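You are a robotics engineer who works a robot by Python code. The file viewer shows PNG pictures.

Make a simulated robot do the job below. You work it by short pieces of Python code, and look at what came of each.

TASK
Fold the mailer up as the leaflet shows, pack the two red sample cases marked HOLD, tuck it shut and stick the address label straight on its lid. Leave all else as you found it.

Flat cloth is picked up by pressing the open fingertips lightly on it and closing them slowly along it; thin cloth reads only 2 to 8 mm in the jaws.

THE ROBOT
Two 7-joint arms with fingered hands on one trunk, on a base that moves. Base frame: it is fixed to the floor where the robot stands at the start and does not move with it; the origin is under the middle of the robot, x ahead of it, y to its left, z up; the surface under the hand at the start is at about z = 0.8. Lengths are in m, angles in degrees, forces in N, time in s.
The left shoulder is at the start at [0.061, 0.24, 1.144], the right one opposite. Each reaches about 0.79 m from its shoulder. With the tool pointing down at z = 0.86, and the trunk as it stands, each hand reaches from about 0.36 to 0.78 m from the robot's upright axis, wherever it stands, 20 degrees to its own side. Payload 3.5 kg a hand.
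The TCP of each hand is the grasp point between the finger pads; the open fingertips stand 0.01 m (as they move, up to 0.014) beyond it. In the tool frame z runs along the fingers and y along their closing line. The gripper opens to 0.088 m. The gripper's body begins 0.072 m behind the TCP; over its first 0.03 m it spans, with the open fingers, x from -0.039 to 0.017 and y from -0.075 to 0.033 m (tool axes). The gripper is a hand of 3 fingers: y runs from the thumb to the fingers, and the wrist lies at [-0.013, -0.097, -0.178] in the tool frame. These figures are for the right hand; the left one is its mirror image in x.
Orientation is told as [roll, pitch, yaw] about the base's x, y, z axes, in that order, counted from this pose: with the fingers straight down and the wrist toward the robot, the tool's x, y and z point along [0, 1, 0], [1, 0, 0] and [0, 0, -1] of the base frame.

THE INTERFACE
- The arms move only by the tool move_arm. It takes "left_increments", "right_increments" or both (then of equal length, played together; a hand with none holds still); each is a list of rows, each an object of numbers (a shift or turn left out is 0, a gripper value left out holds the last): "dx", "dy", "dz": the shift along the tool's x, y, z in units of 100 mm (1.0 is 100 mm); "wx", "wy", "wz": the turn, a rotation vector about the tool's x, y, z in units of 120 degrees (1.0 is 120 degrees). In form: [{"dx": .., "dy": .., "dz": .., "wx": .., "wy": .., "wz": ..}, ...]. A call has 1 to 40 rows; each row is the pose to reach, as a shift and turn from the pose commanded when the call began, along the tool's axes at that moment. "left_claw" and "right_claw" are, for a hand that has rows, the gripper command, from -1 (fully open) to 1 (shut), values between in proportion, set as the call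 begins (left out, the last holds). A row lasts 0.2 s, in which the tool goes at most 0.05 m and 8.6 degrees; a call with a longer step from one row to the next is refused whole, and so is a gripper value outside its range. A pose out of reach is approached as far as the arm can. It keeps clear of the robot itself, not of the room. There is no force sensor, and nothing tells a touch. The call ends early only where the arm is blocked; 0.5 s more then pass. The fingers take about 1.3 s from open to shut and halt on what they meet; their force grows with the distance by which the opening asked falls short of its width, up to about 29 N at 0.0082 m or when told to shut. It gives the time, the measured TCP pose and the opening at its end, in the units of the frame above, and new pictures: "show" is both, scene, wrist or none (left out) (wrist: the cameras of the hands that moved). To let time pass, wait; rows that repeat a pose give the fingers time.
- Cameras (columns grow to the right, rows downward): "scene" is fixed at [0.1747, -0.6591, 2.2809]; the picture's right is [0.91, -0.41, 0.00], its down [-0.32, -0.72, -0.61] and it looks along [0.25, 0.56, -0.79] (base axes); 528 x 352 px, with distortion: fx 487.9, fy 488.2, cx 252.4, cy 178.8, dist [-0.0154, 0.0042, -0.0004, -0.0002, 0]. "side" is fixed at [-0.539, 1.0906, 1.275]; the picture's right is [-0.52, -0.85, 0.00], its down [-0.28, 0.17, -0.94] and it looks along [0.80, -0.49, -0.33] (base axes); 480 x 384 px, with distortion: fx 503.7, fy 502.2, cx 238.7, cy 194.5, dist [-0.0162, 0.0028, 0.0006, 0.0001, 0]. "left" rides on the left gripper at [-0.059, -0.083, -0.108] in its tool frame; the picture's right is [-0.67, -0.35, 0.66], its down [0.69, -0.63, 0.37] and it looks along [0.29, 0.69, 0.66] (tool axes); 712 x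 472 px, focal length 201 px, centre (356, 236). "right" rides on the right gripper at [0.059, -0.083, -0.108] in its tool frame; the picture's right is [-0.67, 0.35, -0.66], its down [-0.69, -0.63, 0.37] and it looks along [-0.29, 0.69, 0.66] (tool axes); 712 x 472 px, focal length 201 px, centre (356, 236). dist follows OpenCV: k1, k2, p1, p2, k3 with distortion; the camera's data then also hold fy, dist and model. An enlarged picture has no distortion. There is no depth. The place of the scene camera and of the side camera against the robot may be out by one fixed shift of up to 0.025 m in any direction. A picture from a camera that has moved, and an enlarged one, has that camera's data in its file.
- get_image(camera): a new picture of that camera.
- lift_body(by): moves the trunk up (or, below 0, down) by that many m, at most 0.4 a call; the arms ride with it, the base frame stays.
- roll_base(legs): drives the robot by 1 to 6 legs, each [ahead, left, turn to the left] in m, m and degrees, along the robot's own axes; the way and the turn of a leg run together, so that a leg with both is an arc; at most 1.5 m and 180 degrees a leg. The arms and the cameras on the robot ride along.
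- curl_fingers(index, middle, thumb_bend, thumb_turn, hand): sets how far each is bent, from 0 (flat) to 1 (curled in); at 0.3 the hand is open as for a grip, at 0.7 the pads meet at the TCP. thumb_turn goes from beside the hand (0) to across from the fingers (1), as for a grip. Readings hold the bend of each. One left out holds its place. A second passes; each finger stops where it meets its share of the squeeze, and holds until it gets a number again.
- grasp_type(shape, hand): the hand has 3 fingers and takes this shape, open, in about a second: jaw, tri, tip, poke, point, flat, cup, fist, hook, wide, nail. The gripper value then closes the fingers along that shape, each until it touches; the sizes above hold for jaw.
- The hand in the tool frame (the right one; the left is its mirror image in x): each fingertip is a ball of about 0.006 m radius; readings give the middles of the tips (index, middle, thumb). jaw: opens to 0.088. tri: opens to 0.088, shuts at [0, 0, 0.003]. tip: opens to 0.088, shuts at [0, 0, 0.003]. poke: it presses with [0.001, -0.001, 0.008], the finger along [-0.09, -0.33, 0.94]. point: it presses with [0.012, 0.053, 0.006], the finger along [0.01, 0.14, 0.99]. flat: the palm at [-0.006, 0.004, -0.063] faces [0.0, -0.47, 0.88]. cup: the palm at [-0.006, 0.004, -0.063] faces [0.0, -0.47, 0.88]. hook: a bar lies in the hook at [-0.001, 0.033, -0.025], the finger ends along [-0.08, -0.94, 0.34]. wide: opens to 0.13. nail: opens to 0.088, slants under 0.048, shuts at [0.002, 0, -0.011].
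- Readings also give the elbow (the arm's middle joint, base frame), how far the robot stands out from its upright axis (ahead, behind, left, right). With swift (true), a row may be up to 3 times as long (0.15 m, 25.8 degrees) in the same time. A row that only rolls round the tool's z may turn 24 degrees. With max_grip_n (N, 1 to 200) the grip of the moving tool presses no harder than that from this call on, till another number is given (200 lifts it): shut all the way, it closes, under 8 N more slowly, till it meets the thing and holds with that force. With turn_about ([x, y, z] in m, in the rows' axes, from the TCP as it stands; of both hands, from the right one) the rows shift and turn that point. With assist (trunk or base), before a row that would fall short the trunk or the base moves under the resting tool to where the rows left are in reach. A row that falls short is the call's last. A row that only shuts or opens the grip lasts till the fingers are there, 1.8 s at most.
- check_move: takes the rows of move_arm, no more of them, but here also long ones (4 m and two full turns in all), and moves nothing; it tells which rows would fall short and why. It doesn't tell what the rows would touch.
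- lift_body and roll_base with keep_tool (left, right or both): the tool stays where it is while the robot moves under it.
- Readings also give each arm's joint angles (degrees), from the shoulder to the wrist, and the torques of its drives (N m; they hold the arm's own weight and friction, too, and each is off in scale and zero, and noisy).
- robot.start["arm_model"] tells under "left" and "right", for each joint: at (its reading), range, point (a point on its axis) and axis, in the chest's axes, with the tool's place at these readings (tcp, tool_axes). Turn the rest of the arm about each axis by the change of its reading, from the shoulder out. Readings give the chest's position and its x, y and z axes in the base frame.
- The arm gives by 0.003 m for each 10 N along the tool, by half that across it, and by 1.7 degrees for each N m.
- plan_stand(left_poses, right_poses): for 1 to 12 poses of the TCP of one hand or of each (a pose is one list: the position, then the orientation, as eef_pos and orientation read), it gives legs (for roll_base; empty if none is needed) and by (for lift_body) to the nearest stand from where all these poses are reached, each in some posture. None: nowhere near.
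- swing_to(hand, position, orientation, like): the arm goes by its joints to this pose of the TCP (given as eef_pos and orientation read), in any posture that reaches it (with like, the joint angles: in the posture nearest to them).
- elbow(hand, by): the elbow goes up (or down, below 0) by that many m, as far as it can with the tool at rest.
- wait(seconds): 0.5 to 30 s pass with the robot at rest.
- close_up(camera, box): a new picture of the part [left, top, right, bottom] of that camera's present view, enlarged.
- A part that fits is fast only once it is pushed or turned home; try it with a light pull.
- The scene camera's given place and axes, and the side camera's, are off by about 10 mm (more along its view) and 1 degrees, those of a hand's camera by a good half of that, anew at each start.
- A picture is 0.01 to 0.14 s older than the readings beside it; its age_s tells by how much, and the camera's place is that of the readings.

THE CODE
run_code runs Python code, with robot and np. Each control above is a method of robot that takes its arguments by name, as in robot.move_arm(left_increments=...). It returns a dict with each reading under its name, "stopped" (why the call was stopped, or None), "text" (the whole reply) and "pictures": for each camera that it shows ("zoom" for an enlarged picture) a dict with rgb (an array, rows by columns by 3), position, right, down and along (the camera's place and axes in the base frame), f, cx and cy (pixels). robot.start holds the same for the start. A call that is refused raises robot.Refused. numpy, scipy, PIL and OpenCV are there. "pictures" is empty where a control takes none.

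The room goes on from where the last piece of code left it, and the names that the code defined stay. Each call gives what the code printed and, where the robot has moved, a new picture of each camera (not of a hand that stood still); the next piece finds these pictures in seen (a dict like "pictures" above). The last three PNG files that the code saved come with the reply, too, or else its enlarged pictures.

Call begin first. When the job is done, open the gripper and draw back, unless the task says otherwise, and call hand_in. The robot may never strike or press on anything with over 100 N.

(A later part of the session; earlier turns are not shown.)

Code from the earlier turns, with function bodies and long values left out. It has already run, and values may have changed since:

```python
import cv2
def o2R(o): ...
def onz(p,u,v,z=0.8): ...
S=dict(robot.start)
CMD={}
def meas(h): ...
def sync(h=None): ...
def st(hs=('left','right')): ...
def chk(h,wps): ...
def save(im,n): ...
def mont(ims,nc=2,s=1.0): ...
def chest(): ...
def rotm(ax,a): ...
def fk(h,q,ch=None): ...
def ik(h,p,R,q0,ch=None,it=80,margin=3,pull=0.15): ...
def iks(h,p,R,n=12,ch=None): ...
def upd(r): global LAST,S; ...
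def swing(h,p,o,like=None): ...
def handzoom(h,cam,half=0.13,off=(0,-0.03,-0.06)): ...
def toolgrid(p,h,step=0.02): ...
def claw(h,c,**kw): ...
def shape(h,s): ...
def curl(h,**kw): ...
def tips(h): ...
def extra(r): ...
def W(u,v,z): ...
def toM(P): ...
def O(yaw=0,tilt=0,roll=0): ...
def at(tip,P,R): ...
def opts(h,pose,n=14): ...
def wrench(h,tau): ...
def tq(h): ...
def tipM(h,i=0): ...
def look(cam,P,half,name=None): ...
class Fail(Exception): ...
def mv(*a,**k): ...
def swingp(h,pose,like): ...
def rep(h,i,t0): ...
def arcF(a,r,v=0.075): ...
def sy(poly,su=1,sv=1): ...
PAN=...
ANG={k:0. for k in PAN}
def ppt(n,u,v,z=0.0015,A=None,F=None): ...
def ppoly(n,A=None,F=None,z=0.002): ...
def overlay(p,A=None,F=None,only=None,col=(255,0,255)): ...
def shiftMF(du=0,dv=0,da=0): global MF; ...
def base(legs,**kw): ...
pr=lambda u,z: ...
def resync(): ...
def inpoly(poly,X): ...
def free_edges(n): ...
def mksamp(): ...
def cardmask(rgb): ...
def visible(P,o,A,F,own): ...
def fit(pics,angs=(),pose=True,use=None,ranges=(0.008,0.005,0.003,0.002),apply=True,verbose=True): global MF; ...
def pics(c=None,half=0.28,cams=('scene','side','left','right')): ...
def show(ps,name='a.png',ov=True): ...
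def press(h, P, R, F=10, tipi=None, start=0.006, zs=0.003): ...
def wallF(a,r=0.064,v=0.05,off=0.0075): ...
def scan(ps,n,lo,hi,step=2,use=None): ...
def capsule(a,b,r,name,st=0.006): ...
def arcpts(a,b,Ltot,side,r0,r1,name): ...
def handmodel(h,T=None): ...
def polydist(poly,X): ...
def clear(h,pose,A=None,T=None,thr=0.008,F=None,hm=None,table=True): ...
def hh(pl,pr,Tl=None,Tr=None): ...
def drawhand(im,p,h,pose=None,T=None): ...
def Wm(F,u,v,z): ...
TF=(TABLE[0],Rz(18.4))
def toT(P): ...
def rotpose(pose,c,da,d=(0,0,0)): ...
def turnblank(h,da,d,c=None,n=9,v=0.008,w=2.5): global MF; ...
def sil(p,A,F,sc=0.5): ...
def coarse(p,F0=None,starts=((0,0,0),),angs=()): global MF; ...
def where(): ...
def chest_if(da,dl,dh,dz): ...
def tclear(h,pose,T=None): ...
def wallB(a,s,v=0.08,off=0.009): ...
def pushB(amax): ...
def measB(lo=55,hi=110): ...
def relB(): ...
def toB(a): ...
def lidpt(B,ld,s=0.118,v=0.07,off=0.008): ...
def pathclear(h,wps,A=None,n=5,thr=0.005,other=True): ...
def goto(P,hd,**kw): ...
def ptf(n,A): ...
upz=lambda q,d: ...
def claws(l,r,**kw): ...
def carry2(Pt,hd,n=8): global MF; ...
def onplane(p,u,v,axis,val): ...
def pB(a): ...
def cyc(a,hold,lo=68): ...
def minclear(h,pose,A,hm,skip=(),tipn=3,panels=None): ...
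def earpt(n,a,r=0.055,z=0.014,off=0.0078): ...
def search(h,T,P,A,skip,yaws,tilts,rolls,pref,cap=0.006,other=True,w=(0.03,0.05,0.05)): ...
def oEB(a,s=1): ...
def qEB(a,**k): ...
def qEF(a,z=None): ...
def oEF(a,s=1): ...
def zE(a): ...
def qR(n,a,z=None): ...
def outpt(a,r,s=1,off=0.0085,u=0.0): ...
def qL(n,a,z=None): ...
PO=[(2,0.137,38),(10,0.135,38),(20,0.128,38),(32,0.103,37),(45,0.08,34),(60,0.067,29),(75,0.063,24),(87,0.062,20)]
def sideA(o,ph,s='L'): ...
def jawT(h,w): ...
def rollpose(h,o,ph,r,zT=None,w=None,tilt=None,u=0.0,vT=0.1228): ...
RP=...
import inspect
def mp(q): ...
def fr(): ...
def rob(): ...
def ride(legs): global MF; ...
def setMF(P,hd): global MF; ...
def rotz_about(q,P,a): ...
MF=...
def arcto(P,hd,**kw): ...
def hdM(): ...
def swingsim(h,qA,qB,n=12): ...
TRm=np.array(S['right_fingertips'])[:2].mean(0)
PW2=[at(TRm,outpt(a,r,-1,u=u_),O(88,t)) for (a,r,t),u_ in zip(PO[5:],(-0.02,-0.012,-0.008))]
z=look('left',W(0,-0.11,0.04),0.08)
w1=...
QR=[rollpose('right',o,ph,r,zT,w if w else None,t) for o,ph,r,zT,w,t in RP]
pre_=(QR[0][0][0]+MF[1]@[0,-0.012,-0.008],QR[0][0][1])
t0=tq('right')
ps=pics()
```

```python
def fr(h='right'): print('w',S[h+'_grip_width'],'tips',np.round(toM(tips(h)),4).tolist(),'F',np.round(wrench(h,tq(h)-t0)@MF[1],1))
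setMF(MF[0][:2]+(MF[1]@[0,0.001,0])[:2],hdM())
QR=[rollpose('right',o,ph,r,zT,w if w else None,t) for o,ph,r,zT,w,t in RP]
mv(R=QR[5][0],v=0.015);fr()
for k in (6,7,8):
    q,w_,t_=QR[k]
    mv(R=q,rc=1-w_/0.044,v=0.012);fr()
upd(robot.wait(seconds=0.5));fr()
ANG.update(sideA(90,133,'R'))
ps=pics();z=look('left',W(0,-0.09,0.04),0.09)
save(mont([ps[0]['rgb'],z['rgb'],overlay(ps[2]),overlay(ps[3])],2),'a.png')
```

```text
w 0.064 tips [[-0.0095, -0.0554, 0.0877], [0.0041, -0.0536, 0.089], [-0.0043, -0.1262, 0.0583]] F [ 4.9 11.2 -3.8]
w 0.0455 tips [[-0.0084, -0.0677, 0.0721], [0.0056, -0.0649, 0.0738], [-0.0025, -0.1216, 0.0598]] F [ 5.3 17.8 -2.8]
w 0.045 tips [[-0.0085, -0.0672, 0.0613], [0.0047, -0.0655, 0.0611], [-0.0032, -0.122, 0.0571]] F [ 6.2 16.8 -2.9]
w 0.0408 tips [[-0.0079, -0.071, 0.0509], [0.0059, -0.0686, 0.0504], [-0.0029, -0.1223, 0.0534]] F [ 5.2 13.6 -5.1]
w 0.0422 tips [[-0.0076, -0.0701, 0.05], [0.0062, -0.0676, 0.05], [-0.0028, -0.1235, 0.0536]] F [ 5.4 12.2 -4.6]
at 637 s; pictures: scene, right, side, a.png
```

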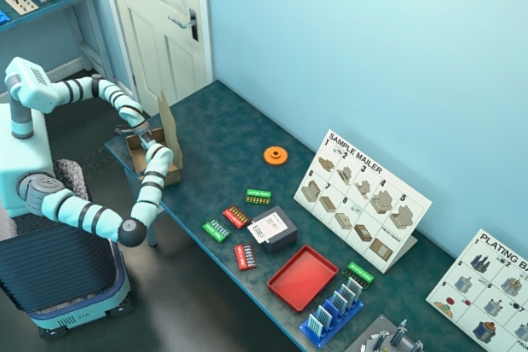

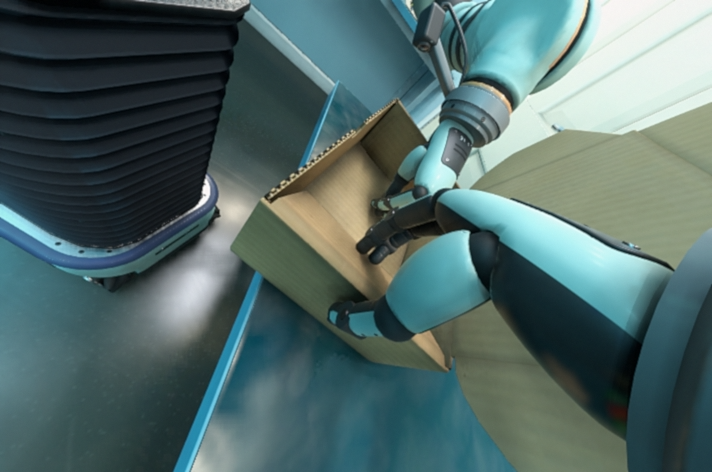

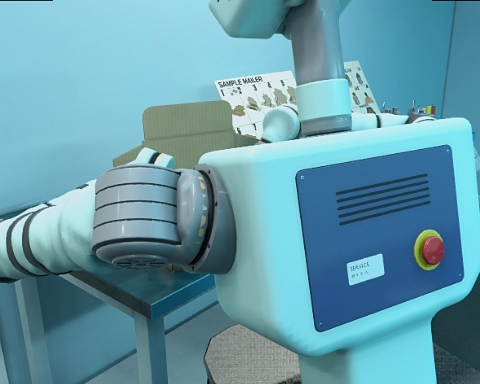

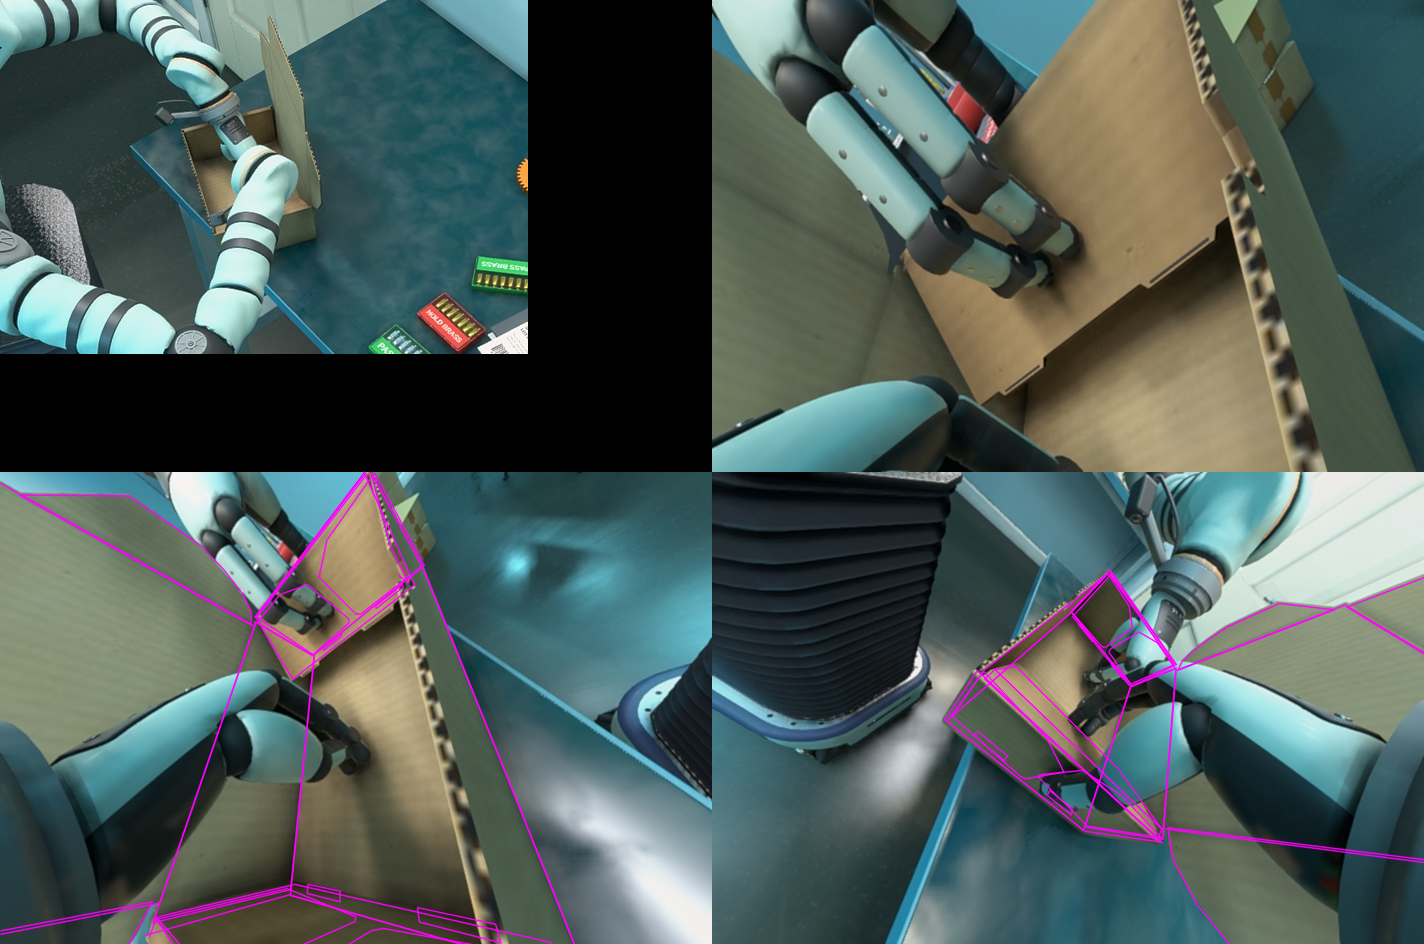

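```python
for k in (9,10):
    q,w_,t_=QR[k]
    mv(R=q,rc=1-w_/0.044,v=0.012);fr();upd(robot.wait(seconds=0.5));fr()
q,w_,t_=QR[11]
mv(R=upz(q,0.003),rc=1.0,v=0.008);fr();upd(robot.wait(seconds=1.5));fr()
z=look('left',W(0,-0.10,0.01),0.06)
claw('right',1-0.045/0.044);upd(robot.wait(seconds=0.8));fr()
z2=look('left',W(0,-0.10,0.01),0.06);z3=look('right',W(-0.03,-0.11,0.06),0.06)
save(mont([z['rgb'],z2['rgb'],z3['rgb'],look('scene',W(0,0,0.04),0.2)['rgb']],2),'a.png')
```

```text
w 0.0379 tips [[-0.0076, -0.0772, 0.0443], [0.0064, -0.0754, 0.0433], [-0.0016, -0.1237, 0.0518]] F [ 5.  11.4 -3.3]
w 0.0316 tips [[-0.0079, -0.0829, 0.0444], [0.0059, -0.081, 0.0431], [-0.003, -0.1222, 0.0505]] F [ 5.2 13.7 -3.4]
w 0.0253 tips [[-0.0072, -0.0903, 0.0386], [0.0067, -0.0894, 0.0393], [-0.0019, -0.1211, 0.0485]] F [ 6.1 14.3 -4.9]
w 0.0219 tips [[-0.0083, -0.0915, 0.0394], [0.0069, -0.09, 0.0388], [-0.0024, -0.1207, 0.0472]] F [ 6.5 13.6 -5.8]
w 0.0209 tips [[-0.0064, -0.0937, 0.0388], [0.0069, -0.0914, 0.0404], [-0.0015, -0.1217, 0.0504]] F [ 4.8  3.1 -8.1]
w 0.0141 tips [[-0.0033, -0.1058, 0.0427], [0.0064, -0.1029, 0.0417], [-0.0029, -0.1201, 0.0484]] F [ 6.7 15.4 -6. ]
w 0.0448 tips [[-0.0075, -0.086, 0.0294], [0.0067, -0.086, 0.0301], [-0.0019, -0.1389, 0.0526]] F [ 5.3 13.6 -1.7]
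at 646 s; pictures: scene, right, side, a.png
```

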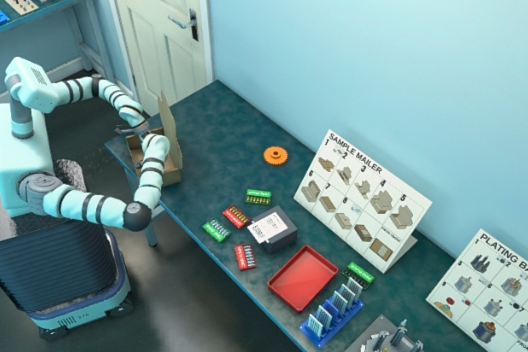

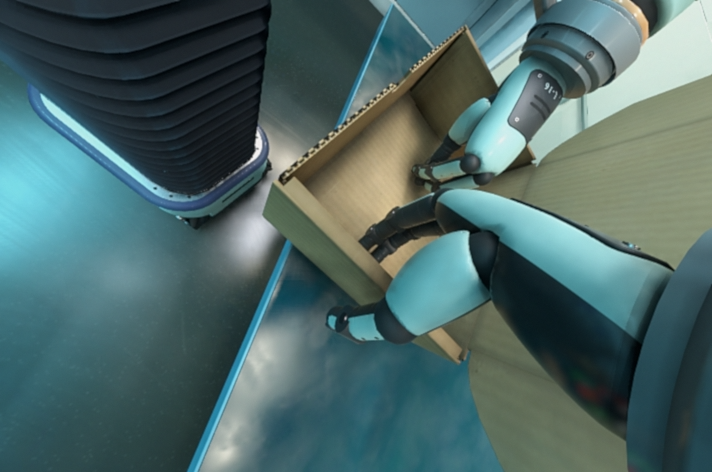

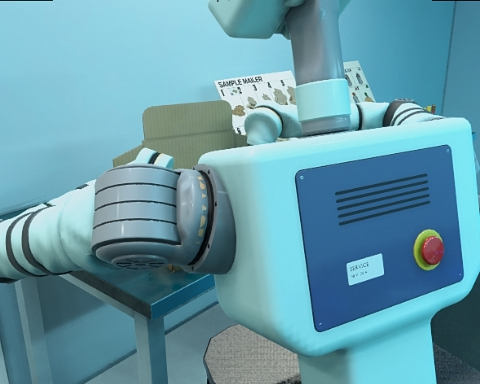

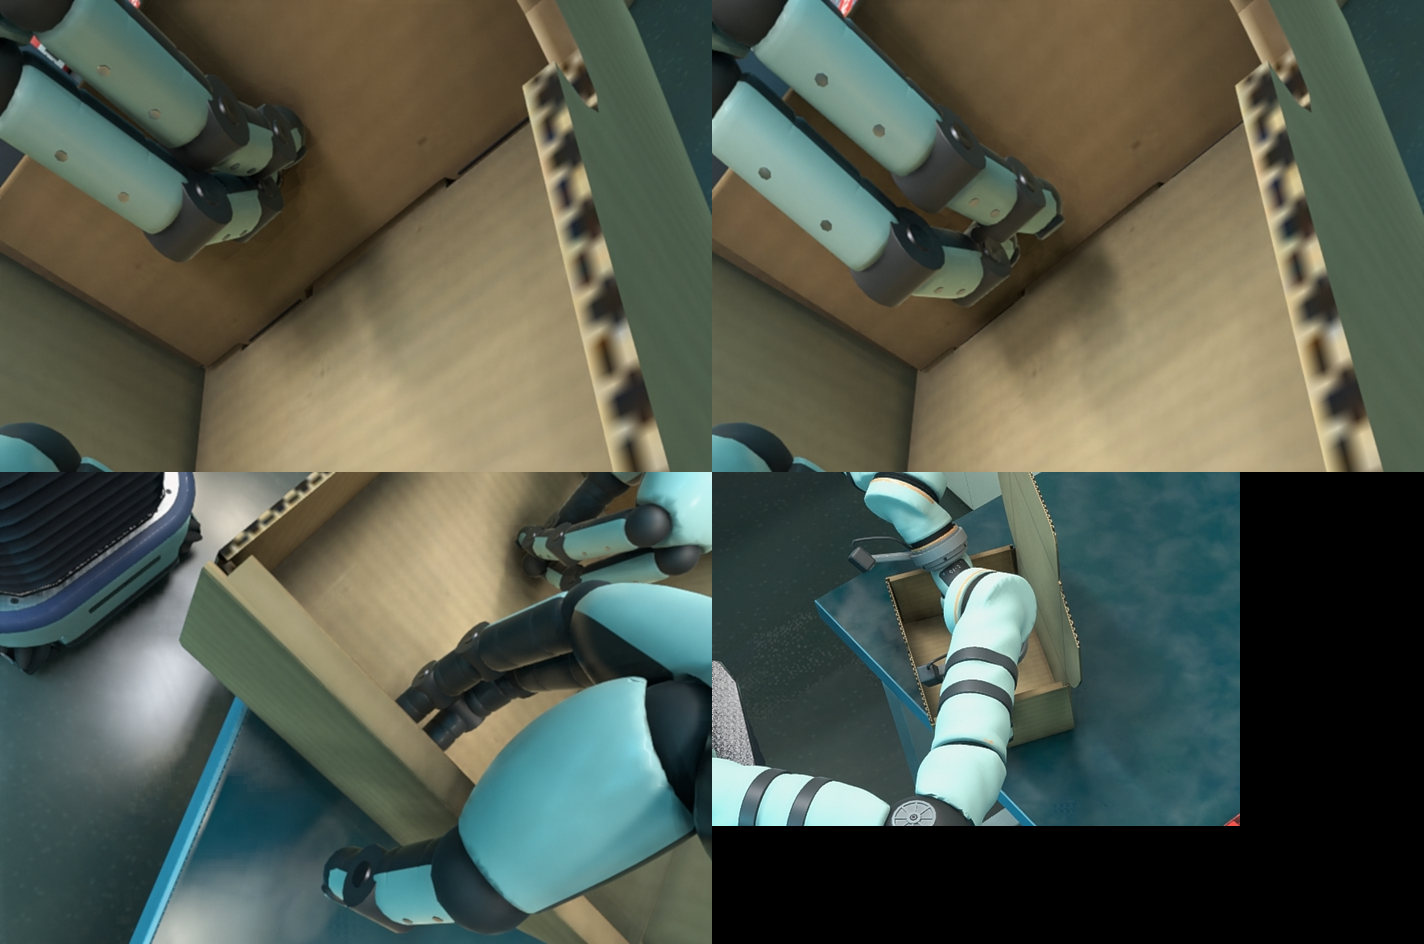

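```python
ANG.update(oR=90,sR=90,iR=90)
for k in ('dL','tuck','lid','B','F'): print(k,PAN[k])
sync('right')
mv(L=[upz(CMD['left'],0.02),(W(-0.005,0.06,0.11),O(-75,0))],v=0.03)
claw('left',1-0.04/0.044)
g1=(W(0,0.111,0.10),O(-88,-12));g2=(W(0,0.111,0.05),O(-88,-15))
chk('left',[g1,g2]);pathclear('left',[g1,g2])
mv(L=[g1],v=0.03)
ps=pics();fit(ps,['B','lid'],use=['F','lid','tuck','dL','dR','oL','oR']);where();show(ps)
```

```text
dL ('lid', (0, 0.104), (1, 0, 0), [(0.149, 0.104), (0.153, 0.122), (0.166, 0.14), (0.188, 0.157), (0.211, 0.169), (0.262, 0.169), (0.284, 0.104)])
tuck ('lid', (0.29, 0), (0, -1, 0), [(0.29, -0.1), (0.29, 0.1), (0.338, 0.1), (0.352, 0.094), (0.358, 0.08), (0.358, -0.08), (0.352, -0.094), (0.338, -0.1)])
lid ('B', (0.146, 0), (0, -1, 0), [(0.146, -0.105), (0.146, 0.105), (0.2905, 0.105), (0.2905, -0.105)])
B ('base', (0.074, 0), (0, -1, 0), [(0.074, -0.112), (0.074, 0.112), (0.146, 0.112), (0.146, -0.112)])
F ('base', (-0.074, 0), (0, 1, 0), [(-0.074, -0.112), (-0.074, 0.112), (-0.147, 0.112), (-0.147, 0.01), (-0.137, 0), (-0.147, -0.01), (-0.147, -0.112)])
every row is in reach
left fingertips at the last pose, as now bent (base frame): [[0.334, 0.745, 0.856], [0.348, 0.741, 0.857], [0.34, 0.737, 0.854]]
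 seg 0 [] (91, 'middle', 'palm')
 seg 1 ['index-eBL', 'index-eFL', 'index-iL', 'index-oL', 'index-sL', 'indextip-eBL', 'indextip-eFL', 'indextip-iL', 'indextip-oL', 'indextip-sL', 'middle-eBL', 'middle-iL', 'middle-sL', 'middletip-eBL', 'middletip-iL', 'middletip-oL', 'middletip-sL', 'thumb-eBL', 'thumb-eFL', 'thumb-iL', 'thumb-oL', 'thumb-sL', 'thumbtip-eBL', 'thumbtip-iL', 'thumbtip-oL', 'thumbtip-sL'] (107, 'middle', 'middle')
fit d(mm,deg) [-1.   1.6 -0.5] {'B': 83.4, 'lid': 2.4} n 192 med 0.69
MF [0.3315 0.6358] heading -2.8 in table frame [ 0.0824 -0.2337]
at 658 s; pictures: scene, left, side, a.png
```

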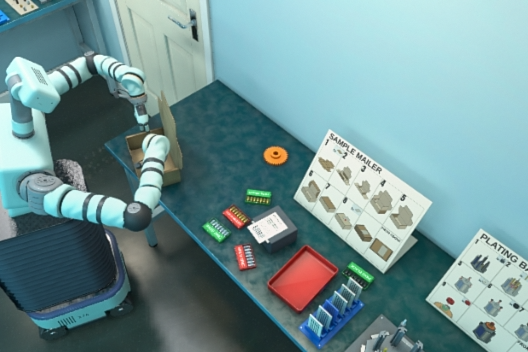

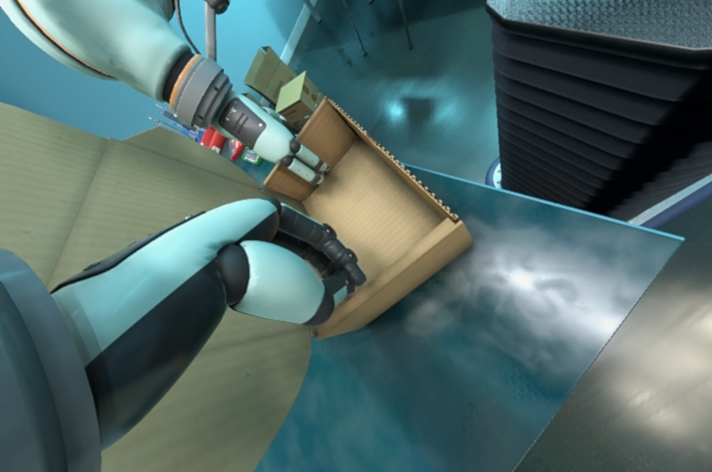

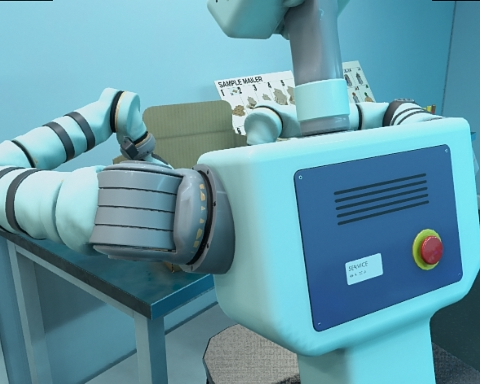

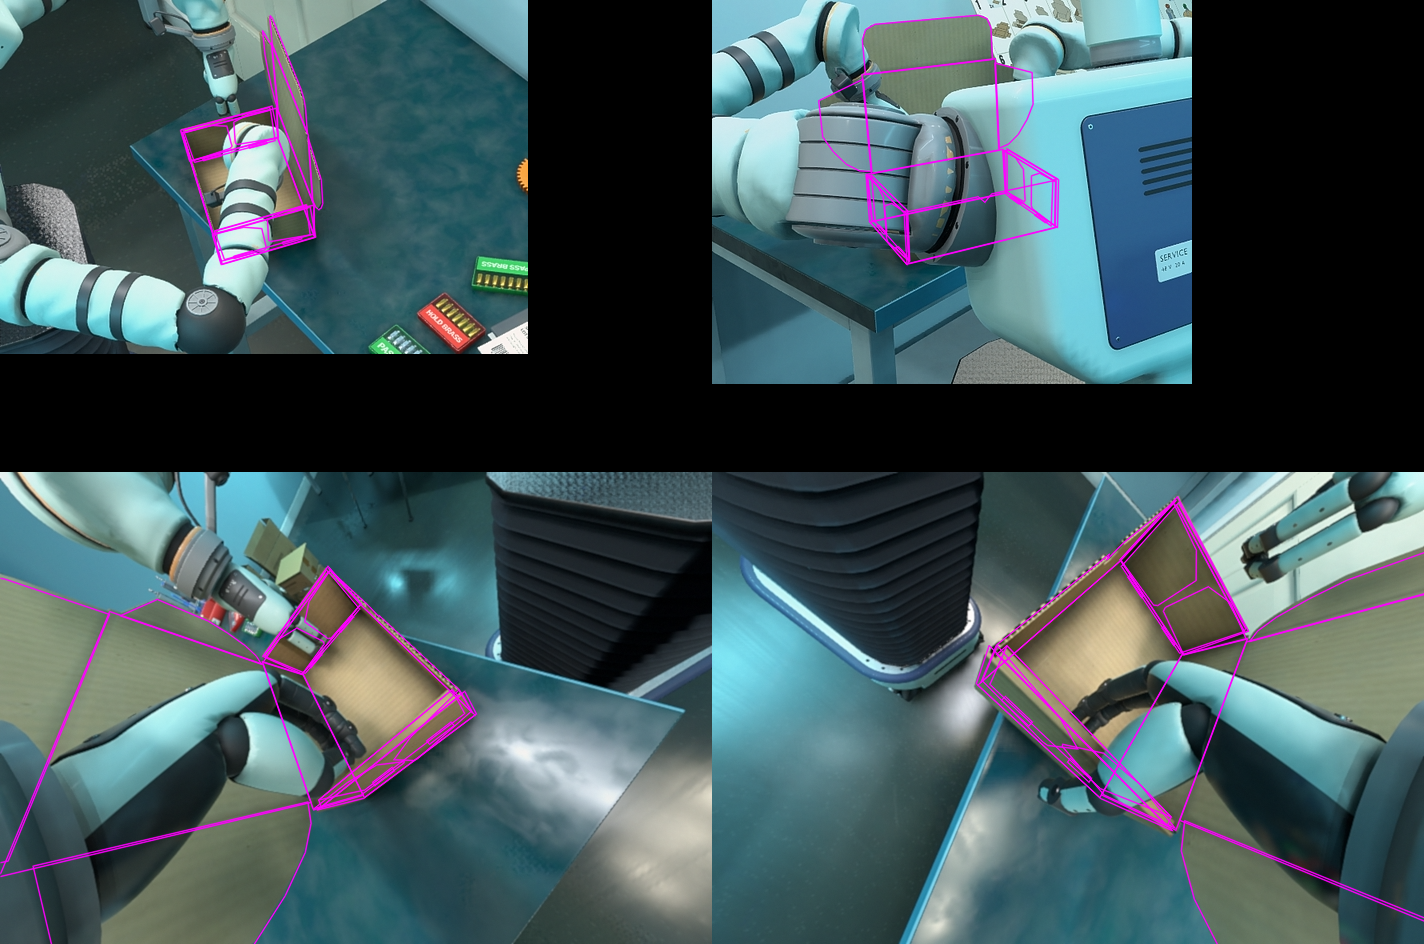

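```python
print(S['left_grip_width'],S['left_bend'],S['left_fingertips'])
mv(L=upz(CMD['left'],0.02),v=0.02)
print(claw('left',-1.0),S['left_bend'],S['left_fingertips']);upd(robot.wait(seconds=0.5));print(S['left_grip_width'],S['left_bend'],S['left_fingertips'])
```

```text
0.0158 [0.75, 0.75, 0.81, 1.0] [[-0.0044, -0.0025, -0.005], [0.0087, 0.0012, -0.0066], [0.0011, 0.0059, -0.0066]]
0.0825 [0.3, 0.3, 0.35, 0.97] [[-0.0049, 0.0485, 0.0023], [0.0089, 0.0506, 0.0029], [0.0005, -0.0496, 0.0011]]
0.0825 [0.3, 0.3, 0.35, 0.97] [[-0.0049, 0.0485, 0.0023], [0.0089, 0.0506, 0.0029], [0.0005, -0.0496, 0.0011]]
at 666 s; pictures: scene, left, side
```

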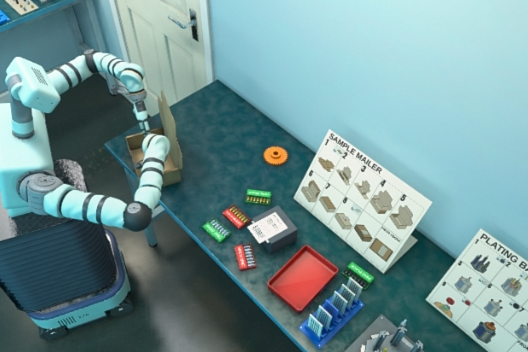

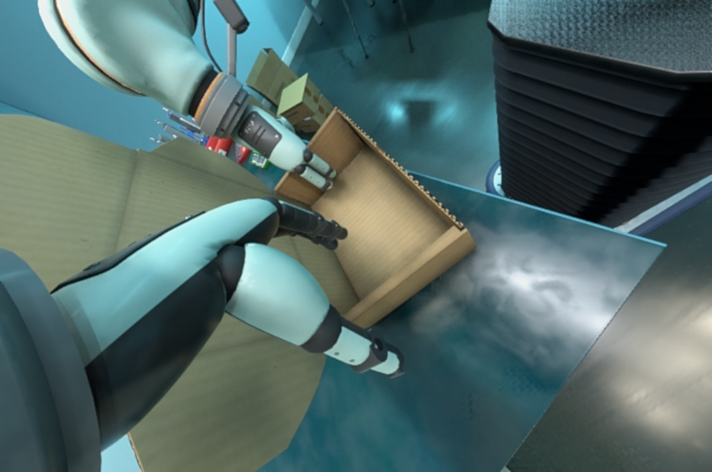

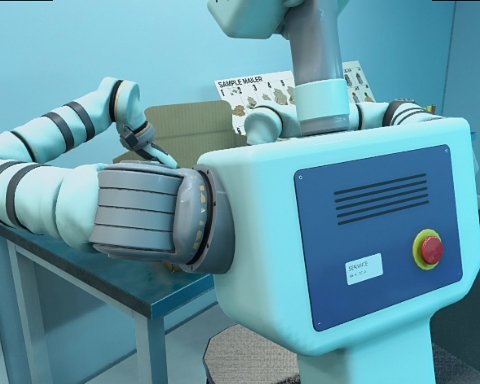

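```python
print(claw('left',1-0.04/0.044));sync('left')
g1=(W(0,0.111,0.10),O(-88,-12));g2=(W(0,0.111,0.05),O(-88,-15))
pathclear('left',[g1,g2])
r2=(W(0,-0.1125,0.05),O(88,-15));pathclear('right',[r2])
mv(L=[g1,g2],R=[r2,r2],v=0.02)
upd(robot.move_arm(left_increments=[dict(dx=0.0)],right_increments=[dict(dx=0.0)],left_claw=1.0,right_claw=1.0,max_grip_n=12));upd(robot.wait(seconds=0.5))
print(S['left_grip_width'],S['right_grip_width'],np.round(toM(tips('left')),4),np.round(toM(tips('right')),4))
```

```text
0.0383
 seg 0 [] (111, 'middle', 'palm')
 seg 1 [] (102, 'middle', 'middle')
 seg 0 [] (114, 'middle', 'palm')
0.0067 0.0069 [[-0.0047  0.1029  0.044 ]
 [ 0.0104  0.1031  0.0436]
 [-0.0009  0.1185  0.0496]] [[-0.0033 -0.1058  0.0455]
 [ 0.0111 -0.1064  0.0453]
 [ 0.0001 -0.1233  0.0513]]
at 672 s; pictures: scene, right, left, side
```

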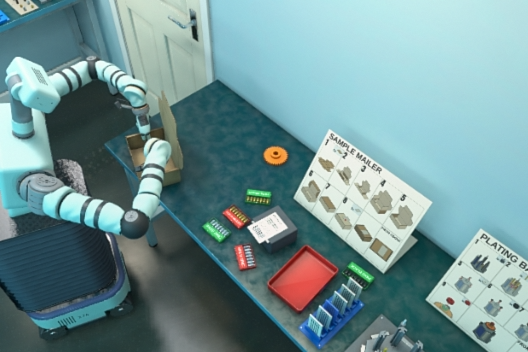

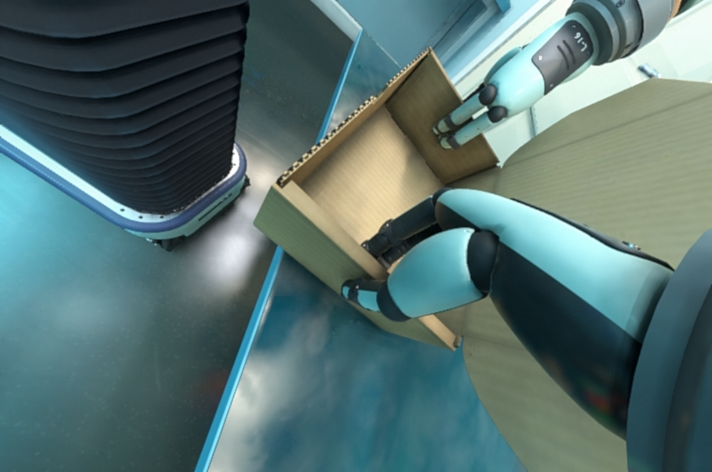

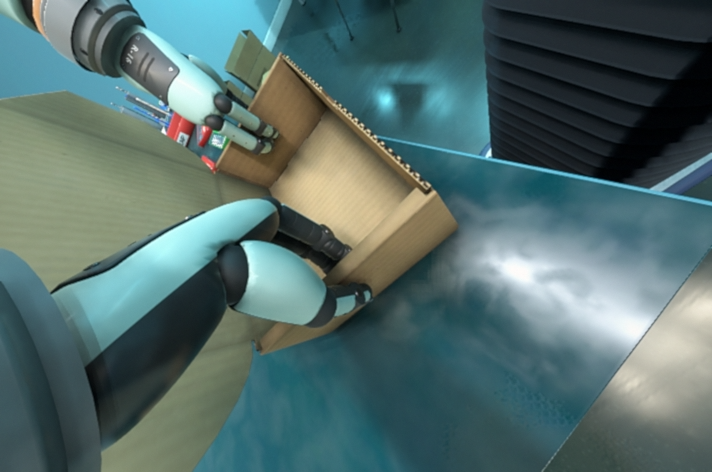

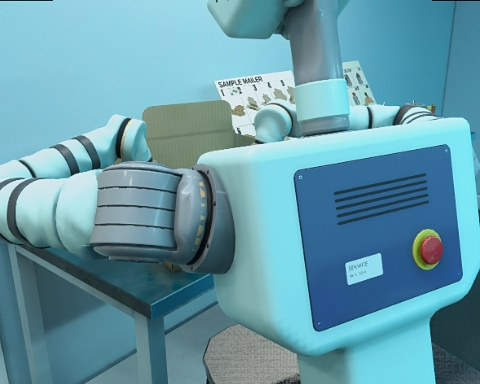

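```python
setMF(W(0,-0.002,0)[:2],hdM())
sync();mv(L=upz(CMD['left'],0.0015),R=upz(CMD['right'],0.0015),v=0.005)
a=rob();rel=(toM(a[0]),MF[1].T@a[1])
Fn=(Wm(TF,0.125,-0.31,0),TF[1]);Pn=Fn[0]+Fn[1]@rel[0];Rn=Fn[1]@rel[1];hn=np.degrees(np.arctan2(Rn[1,0],Rn[0,0]));print(toT(Pn),hn)
arcto(Pn,hn);b=rob();Rr=b[1]@a[1].T;MF=(b[0]+Rr@(MF[0]-a[0]),Rr@MF[1]);where()
mv(L=upz(CMD['left'],-0.0015),R=upz(CMD['right'],-0.0015),v=0.005)
ps=pics();fit(ps,['B','lid'],use=['F','lid','tuck','dL','dR','oL','oR']);where();show(ps)
```

```text
[-0.3528 -0.2933  0.    ] 18.923599113563
[[ 0.048 -0.243 21.224]]
robot [-0.0619, 0.4411, 19.2] in M [-0.3834 -0.2118  0.    ]
T [-0.352 -0.294  0.   ]
MF [0.3961 0.5783] heading 18.7 in table frame [ 0.1256 -0.3086]
fit d(mm,deg) [3.7 1.5 0.2] {'B': 86.1, 'lid': -1.3} n 200 med 0.77
MF [0.3991 0.5809] heading 18.9 in table frame [ 0.1292 -0.3071]
at 676 s; pictures: scene, right, left, side, a.png
```

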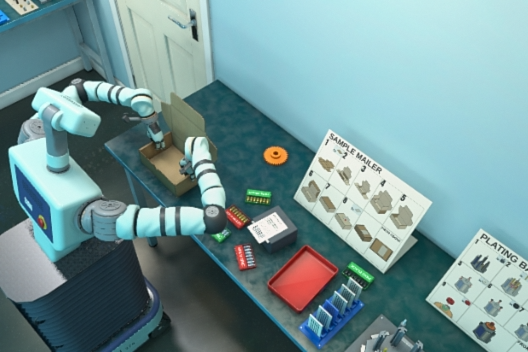

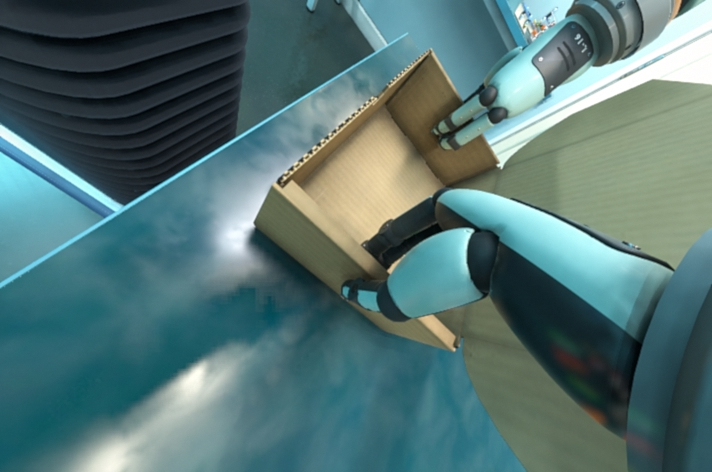

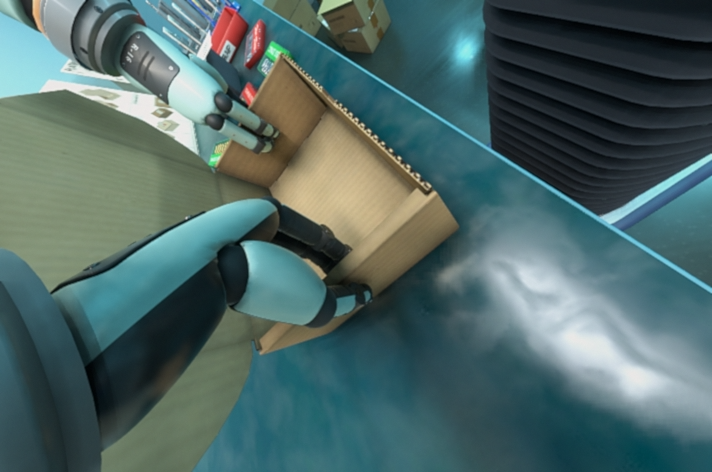

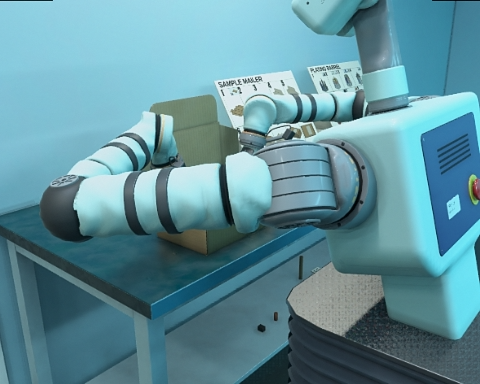

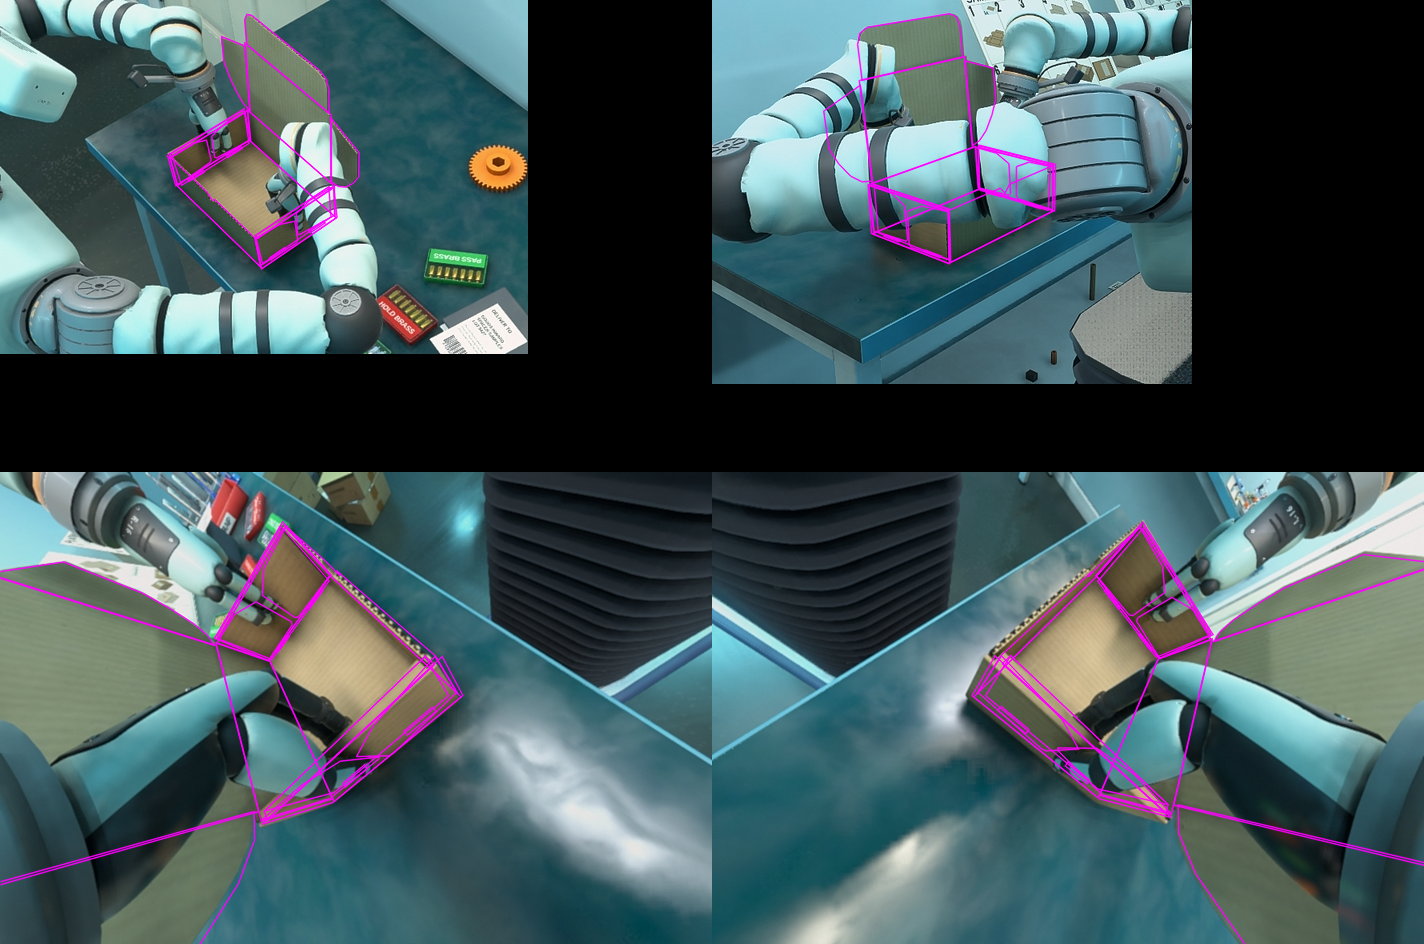

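```python
claws(1-0.04/0.044,1-0.04/0.044);upd(robot.wait(seconds=0.5));print(S['left_grip_width'],S['right_grip_width'])
assert min(S['left_grip_width'],S['right_grip_width'])>0.03
sync()
L_=[(W(0,0.112,0.10),O(-88,-10)),(W(-0.03,0.17,0.13),O(-80,5))];R_=[(W(0,-0.112,0.10),O(88,-10)),(W(-0.03,-0.19,0.14),O(80,5))]
chk('left',L_);chk('right',R_);mv(L=L_,R=R_,v=0.025)
z=look('scene',Wm(TF,0.14,-0.70,0.02),0.14);zs=z
ps=pics();fit(ps,['B','lid'],use=['F','lid','tuck','dL','dR','oL','oR']);where()
save(mont([cv2.resize(z['rgb'],None,fx=1.35,fy=1.35),ps[3]['rgb']],2),'a.png')
```

```text
0.0378 0.0388
every row is in reach
left fingertips at the last pose, as now bent (base frame): [[0.324, 0.708, 0.929], [0.337, 0.715, 0.928], [0.303, 0.756, 0.924]]
every row is in reach
right fingertips at the last pose, as now bent (base frame): [[0.423, 0.416, 0.938], [0.438, 0.419, 0.938], [0.436, 0.366, 0.935]]
fit d(mm,deg) [-0.8 -0.7 -0.4] {'B': 92.1, 'lid': -9.3} n 213 med 0.7
MF [0.3986 0.5799] heading 18.5 in table frame [ 0.1284 -0.3078]
at 681 s; pictures: scene, right, left, side, a.png
```

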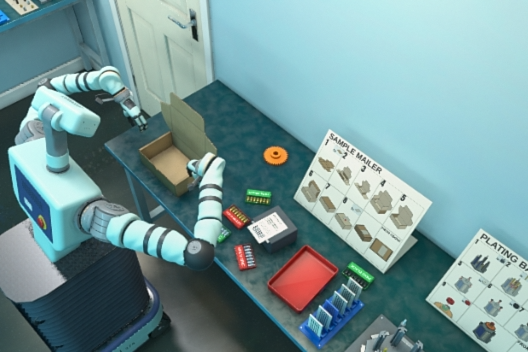

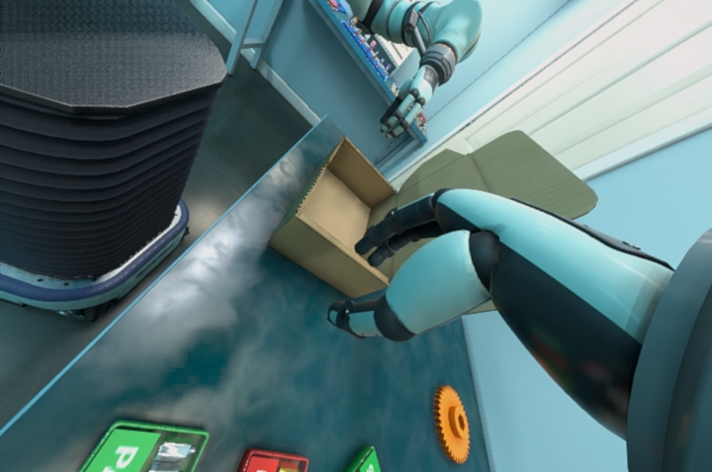

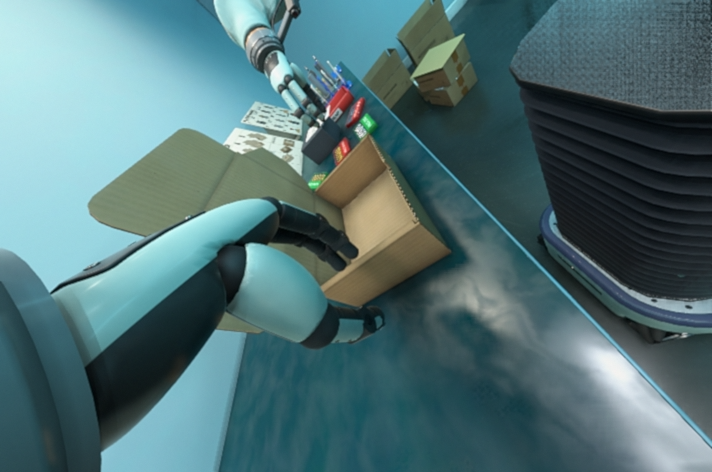

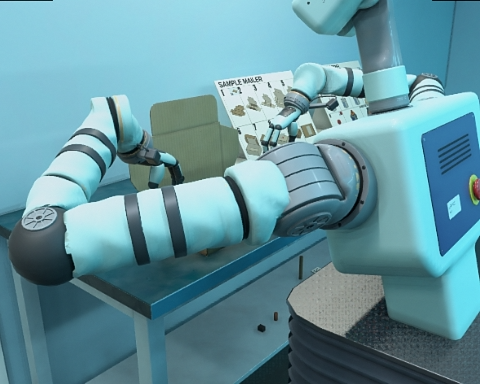

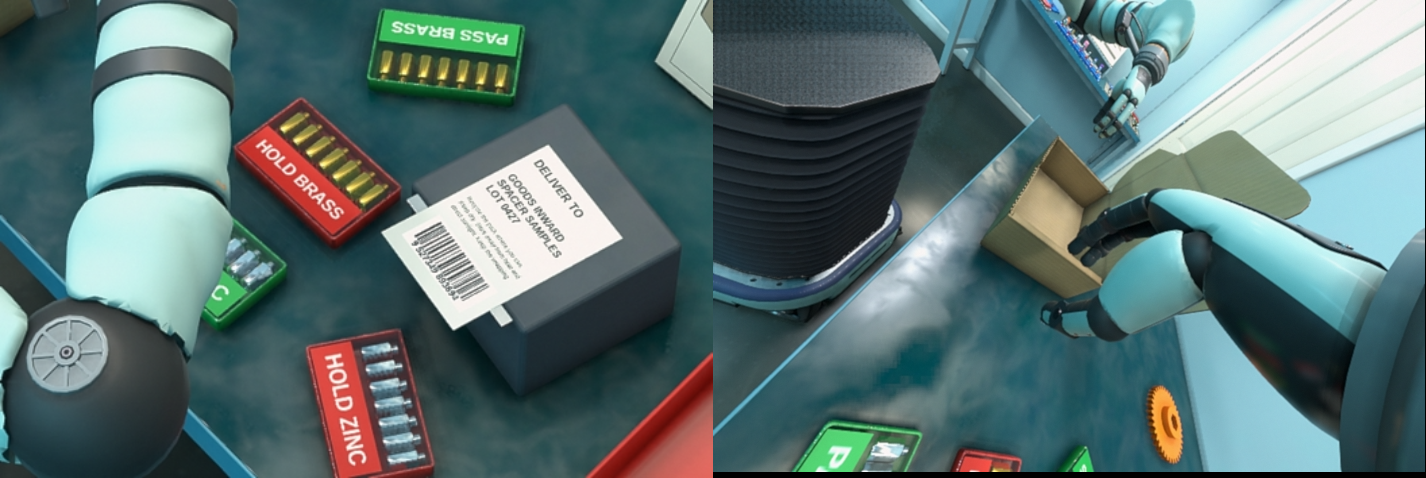

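```python
ANG.update(B=86,lid=-1)
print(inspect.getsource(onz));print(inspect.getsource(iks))
def zz(px,z): return np.array([toT(onz(zs,np.array(p)/1.35,z)) for p in px])
cb=zz([(234,150),(302,97),(404,187),(336,243)],0.818);print(np.round(cb,4),np.round(np.linalg.norm(np.roll(cb,-1,0)-cb,axis=1),4),cb.mean(0))
cz=zz([(305,346),(400,328),(435,470),(340,490)],0.818);print(np.round(cz,4),np.round(np.linalg.norm(np.roll(cz,-1,0)-cz,axis=1),4),cz.mean(0))
for c in (cb,cz):
    d=(c[1]-c[0])+(c[2]-c[3]);print('closing dir',np.degrees(np.arctan2(d[1],d[0])))
lb=zz([(381,233),(549,144),(622,237),(453,330)],0.88);print(np.round(lb,4),np.round(np.linalg.norm(np.roll(lb,-1,0)-lb,axis=1),4))
```

```text
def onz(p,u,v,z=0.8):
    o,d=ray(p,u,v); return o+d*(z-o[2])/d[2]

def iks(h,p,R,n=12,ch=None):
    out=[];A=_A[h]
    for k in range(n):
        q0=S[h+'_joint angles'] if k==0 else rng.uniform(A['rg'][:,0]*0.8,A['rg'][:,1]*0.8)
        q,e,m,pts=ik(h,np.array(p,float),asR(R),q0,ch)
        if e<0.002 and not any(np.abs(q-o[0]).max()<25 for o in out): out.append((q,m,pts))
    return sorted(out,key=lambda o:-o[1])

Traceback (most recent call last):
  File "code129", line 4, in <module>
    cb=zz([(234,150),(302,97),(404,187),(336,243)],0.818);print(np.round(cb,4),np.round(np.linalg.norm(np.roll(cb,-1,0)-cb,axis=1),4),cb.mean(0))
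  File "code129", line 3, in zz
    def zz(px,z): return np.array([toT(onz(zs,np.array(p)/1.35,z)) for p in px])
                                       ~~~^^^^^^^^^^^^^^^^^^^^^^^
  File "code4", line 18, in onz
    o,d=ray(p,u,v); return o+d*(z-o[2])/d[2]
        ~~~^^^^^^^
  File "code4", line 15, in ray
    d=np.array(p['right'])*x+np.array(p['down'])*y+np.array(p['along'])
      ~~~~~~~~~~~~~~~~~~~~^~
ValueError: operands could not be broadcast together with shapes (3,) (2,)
at 681 s; pictures: none, as the robot has not moved
```

```python
def zz(px,z): return np.array([toT(onz(zs,p[0]/1.35,p[1]/1.35,z)) for p in px])
cb=zz([(234,150),(302,97),(404,187),(336,243)],0.818);print(np.round(cb,4),np.round(np.linalg.norm(np.roll(cb,-1,0)-cb,axis=1),4),cb.mean(0))
cz=zz([(305,346),(400,328),(435,470),(340,490)],0.818);print(np.round(cz,4),np.round(np.linalg.norm(np.roll(cz,-1,0)-cz,axis=1),4),cz.mean(0))
for c in (cb,cz):
    d=(c[1]-c[0])+(c[2]-c[3]);print('closing dir',np.degrees(np.arctan2(d[1],d[0])))
lb=zz([(381,233),(549,144),(622,237),(453,330)],0.88);print(np.round(lb,4),np.round(np.linalg.norm(np.roll(lb,-1,0)-lb,axis=1),4))
print(zz([(411,190),(567,104),(682,240),(525,335)],0.88));print(zz([(672,315),(522,395)],0.8));print(zz([(235,220),(288,268),(218,328)],0.818))
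```

```text
[[ 0.1275 -0.5983  0.018 ]
 [ 0.1837 -0.5962  0.018 ]
 [ 0.1854 -0.6873  0.018 ]
 [ 0.1291 -0.6897  0.018 ]] [0.0563 0.0911 0.0564 0.0914] [ 0.1564 -0.6429  0.018 ]
[[ 0.0696 -0.7304  0.018 ]
 [ 0.118  -0.7582  0.018 ]
 [ 0.0709 -0.8394  0.018 ]
 [ 0.0235 -0.8131  0.018 ]] [0.0559 0.0939 0.0542 0.0947] [ 0.0705 -0.7852  0.018 ]
closing dir 2.328100267598087
closing dir -29.462577513931436
[[ 0.1268 -0.7327  0.08  ]
 [ 0.2396 -0.7526  0.08  ]
 [ 0.2258 -0.8264  0.08  ]
 [ 0.1137 -0.8068  0.08  ]] [0.1146 0.075  0.1138 0.0752]
[[ 0.159  -0.7225  0.08  ]
 [ 0.2672 -0.7392  0.08  ]
 [ 0.2494 -0.8506  0.08  ]
 [ 0.1409 -0.8359  0.08  ]]
[[ 0.2492 -0.8508  0.    ]
 [ 0.1472 -0.8304  0.    ]]
[[ 0.0954 -0.6373  0.018 ]
 [ 0.0968 -0.6838  0.018 ]
 [ 0.0403 -0.6875  0.018 ]]
at 681 s; pictures: none, as the robot has not moved
```

```python
qL=(W(-0.05,0.38,0.15),O(-70,10));chk('left',[qL]);mv(L=qL,v=0.04)
qR=(W(-0.04,-0.21,0.16),O(75,5));mv(R=qR,v=0.03)
arcto(Wm(TF,-0.36,-0.45,0),18.4);st()
def OT(yaw=0,tilt=0,roll=0): return TF[1]@o2R([roll,-tilt,yaw])
pB=(Wm(TF,0.156,-0.643,0.01),OT(2));pZ=(Wm(TF,0.063,-0.798,0.01),OT(-29.5,0,18));pP=(W(0.01,0.04,0.013),O(90));pP2=(W(0.01,-0.04,0.013),O(90))
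for n,q in (('B',pB),('Z',pZ),('P',pP),('P2',pP2),('Pup',upz(pP,0.12))): print(n);opts('right',q,n=10)
```

```text
every row is in reach
left fingertips at the last pose, as now bent (base frame): [[0.243, 0.903, 0.95], [0.255, 0.912, 0.949], [0.215, 0.946, 0.941]]
[[-0.009 -0.156 -0.8  ]]
robot [-0.0195, 0.2914, 18.0] in M [-0.4881 -0.1409  0.    ]
T [-0.359 -0.45   0.   ]
left p [0.2797 0.77   0.948 ] o [0.0, -10.3, -52.4] w 0.0378 err(mm) [0. 0. 0.] rot [0. 0. 0.] q [6.1, 89.1, 25.5, 106.2, -76.2, 89.5, 100.9]
right p [0.4669 0.2111 0.9598] o [-0.1, -5.2, 92.9] w 0.0388 err(mm) [0. 0. 0.] rot [0. 0. 0.] q [61.7, 99.4, -31.1, 122.0, -69.8, 68.8, 124.9]
B
   [  39.    7.    3.  126.   59. -143.   64.] margin 18 elbow [-0.24 -0.39 -0.04] wrist [-0.07 -0.35  0.19]
   [  55.   61.  -37.  127.   74. -105.   96.] margin 17 elbow [-0.2  -0.6   0.13] wrist [-0.07 -0.35  0.19]
   [ 102.   76.  -97.  128. -154.   72. -110.] margin 10 elbow [-0.17 -0.6   0.3 ] wrist [-0.07 -0.35  0.19]
Z
   [-14.  89.  15. 140.  61. -70. 115.] margin 4 elbow [-0.4  -0.68  0.23] wrist [-0.18 -0.5   0.18]
   [ -2.  63.  16. 141.  70. -93. 101.] margin 3 elbow [-0.42 -0.65  0.1 ] wrist [-0.18 -0.5   0.18]
   [  1. 126. -18. 141.  34. -43. 151.] margin 3 elbow [-0.32 -0.63  0.39] wrist [-0.18 -0.5   0.18]
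P
   [ 126.   13. -116.   72.  -30.   30.  126.] margin 31 elbow [-0.09 -0.28  0.33] wrist [ 0.02 -0.06  0.19]
   [ 84.   7. -49.  71.  94. -84.   3.] margin 30 elbow [-0.1  -0.31  0.13] wrist [ 0.02 -0.06  0.19]
   [114.  17. -96.  72. -71.  42. 144.] margin 28 elbow [-0.08 -0.31  0.28] wrist [ 0.02 -0.06  0.19]
   [  97.   15.  -70.   72. -107.   64.  144.] margin 28 elbow [-0.08 -0.33  0.2 ] wrist [ 0.02 -0.06  0.19]
P2
   [ 74.  17. -42.  87.  97. -94.   6.] margin 40 elbow [-0.11 -0.37  0.1 ] wrist [ 0.02 -0.14  0.19]
   [  89.   28.  -64.   87. -112.   69.  143.] margin 29 elbow [-0.08 -0.4   0.18] wrist [ 0.02 -0.14  0.19]
   [ 130.   25. -123.   87.  -16.   24.  112.] margin 24 elbow [-0.09 -0.34  0.36] wrist [ 0.02 -0.14  0.19]
   [ 140.   16. -139.   87. -134.  -29.  -92.] margin 8 elbow [-0.12 -0.28  0.39] wrist [ 0.02 -0.14  0.19]
   [ 61. -20.  -0.  86. 149. 139.  76.] margin 3 elbow [-0.2  -0.23  0.04] wrist [ 0.02 -0.14  0.19]
Pup
   [ 97.   9. -42.  71. 106. -96.  13.] margin 32 elbow [-0.08 -0.3   0.2 ] wrist [ 0.02 -0.06  0.31]
   [110.  19. -67.  72. -99.  72. 144.] margin 28 elbow [-0.07 -0.32  0.27] wrist [ 0.02 -0.06  0.31]
at 685 s; pictures: scene, right, left, side
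```

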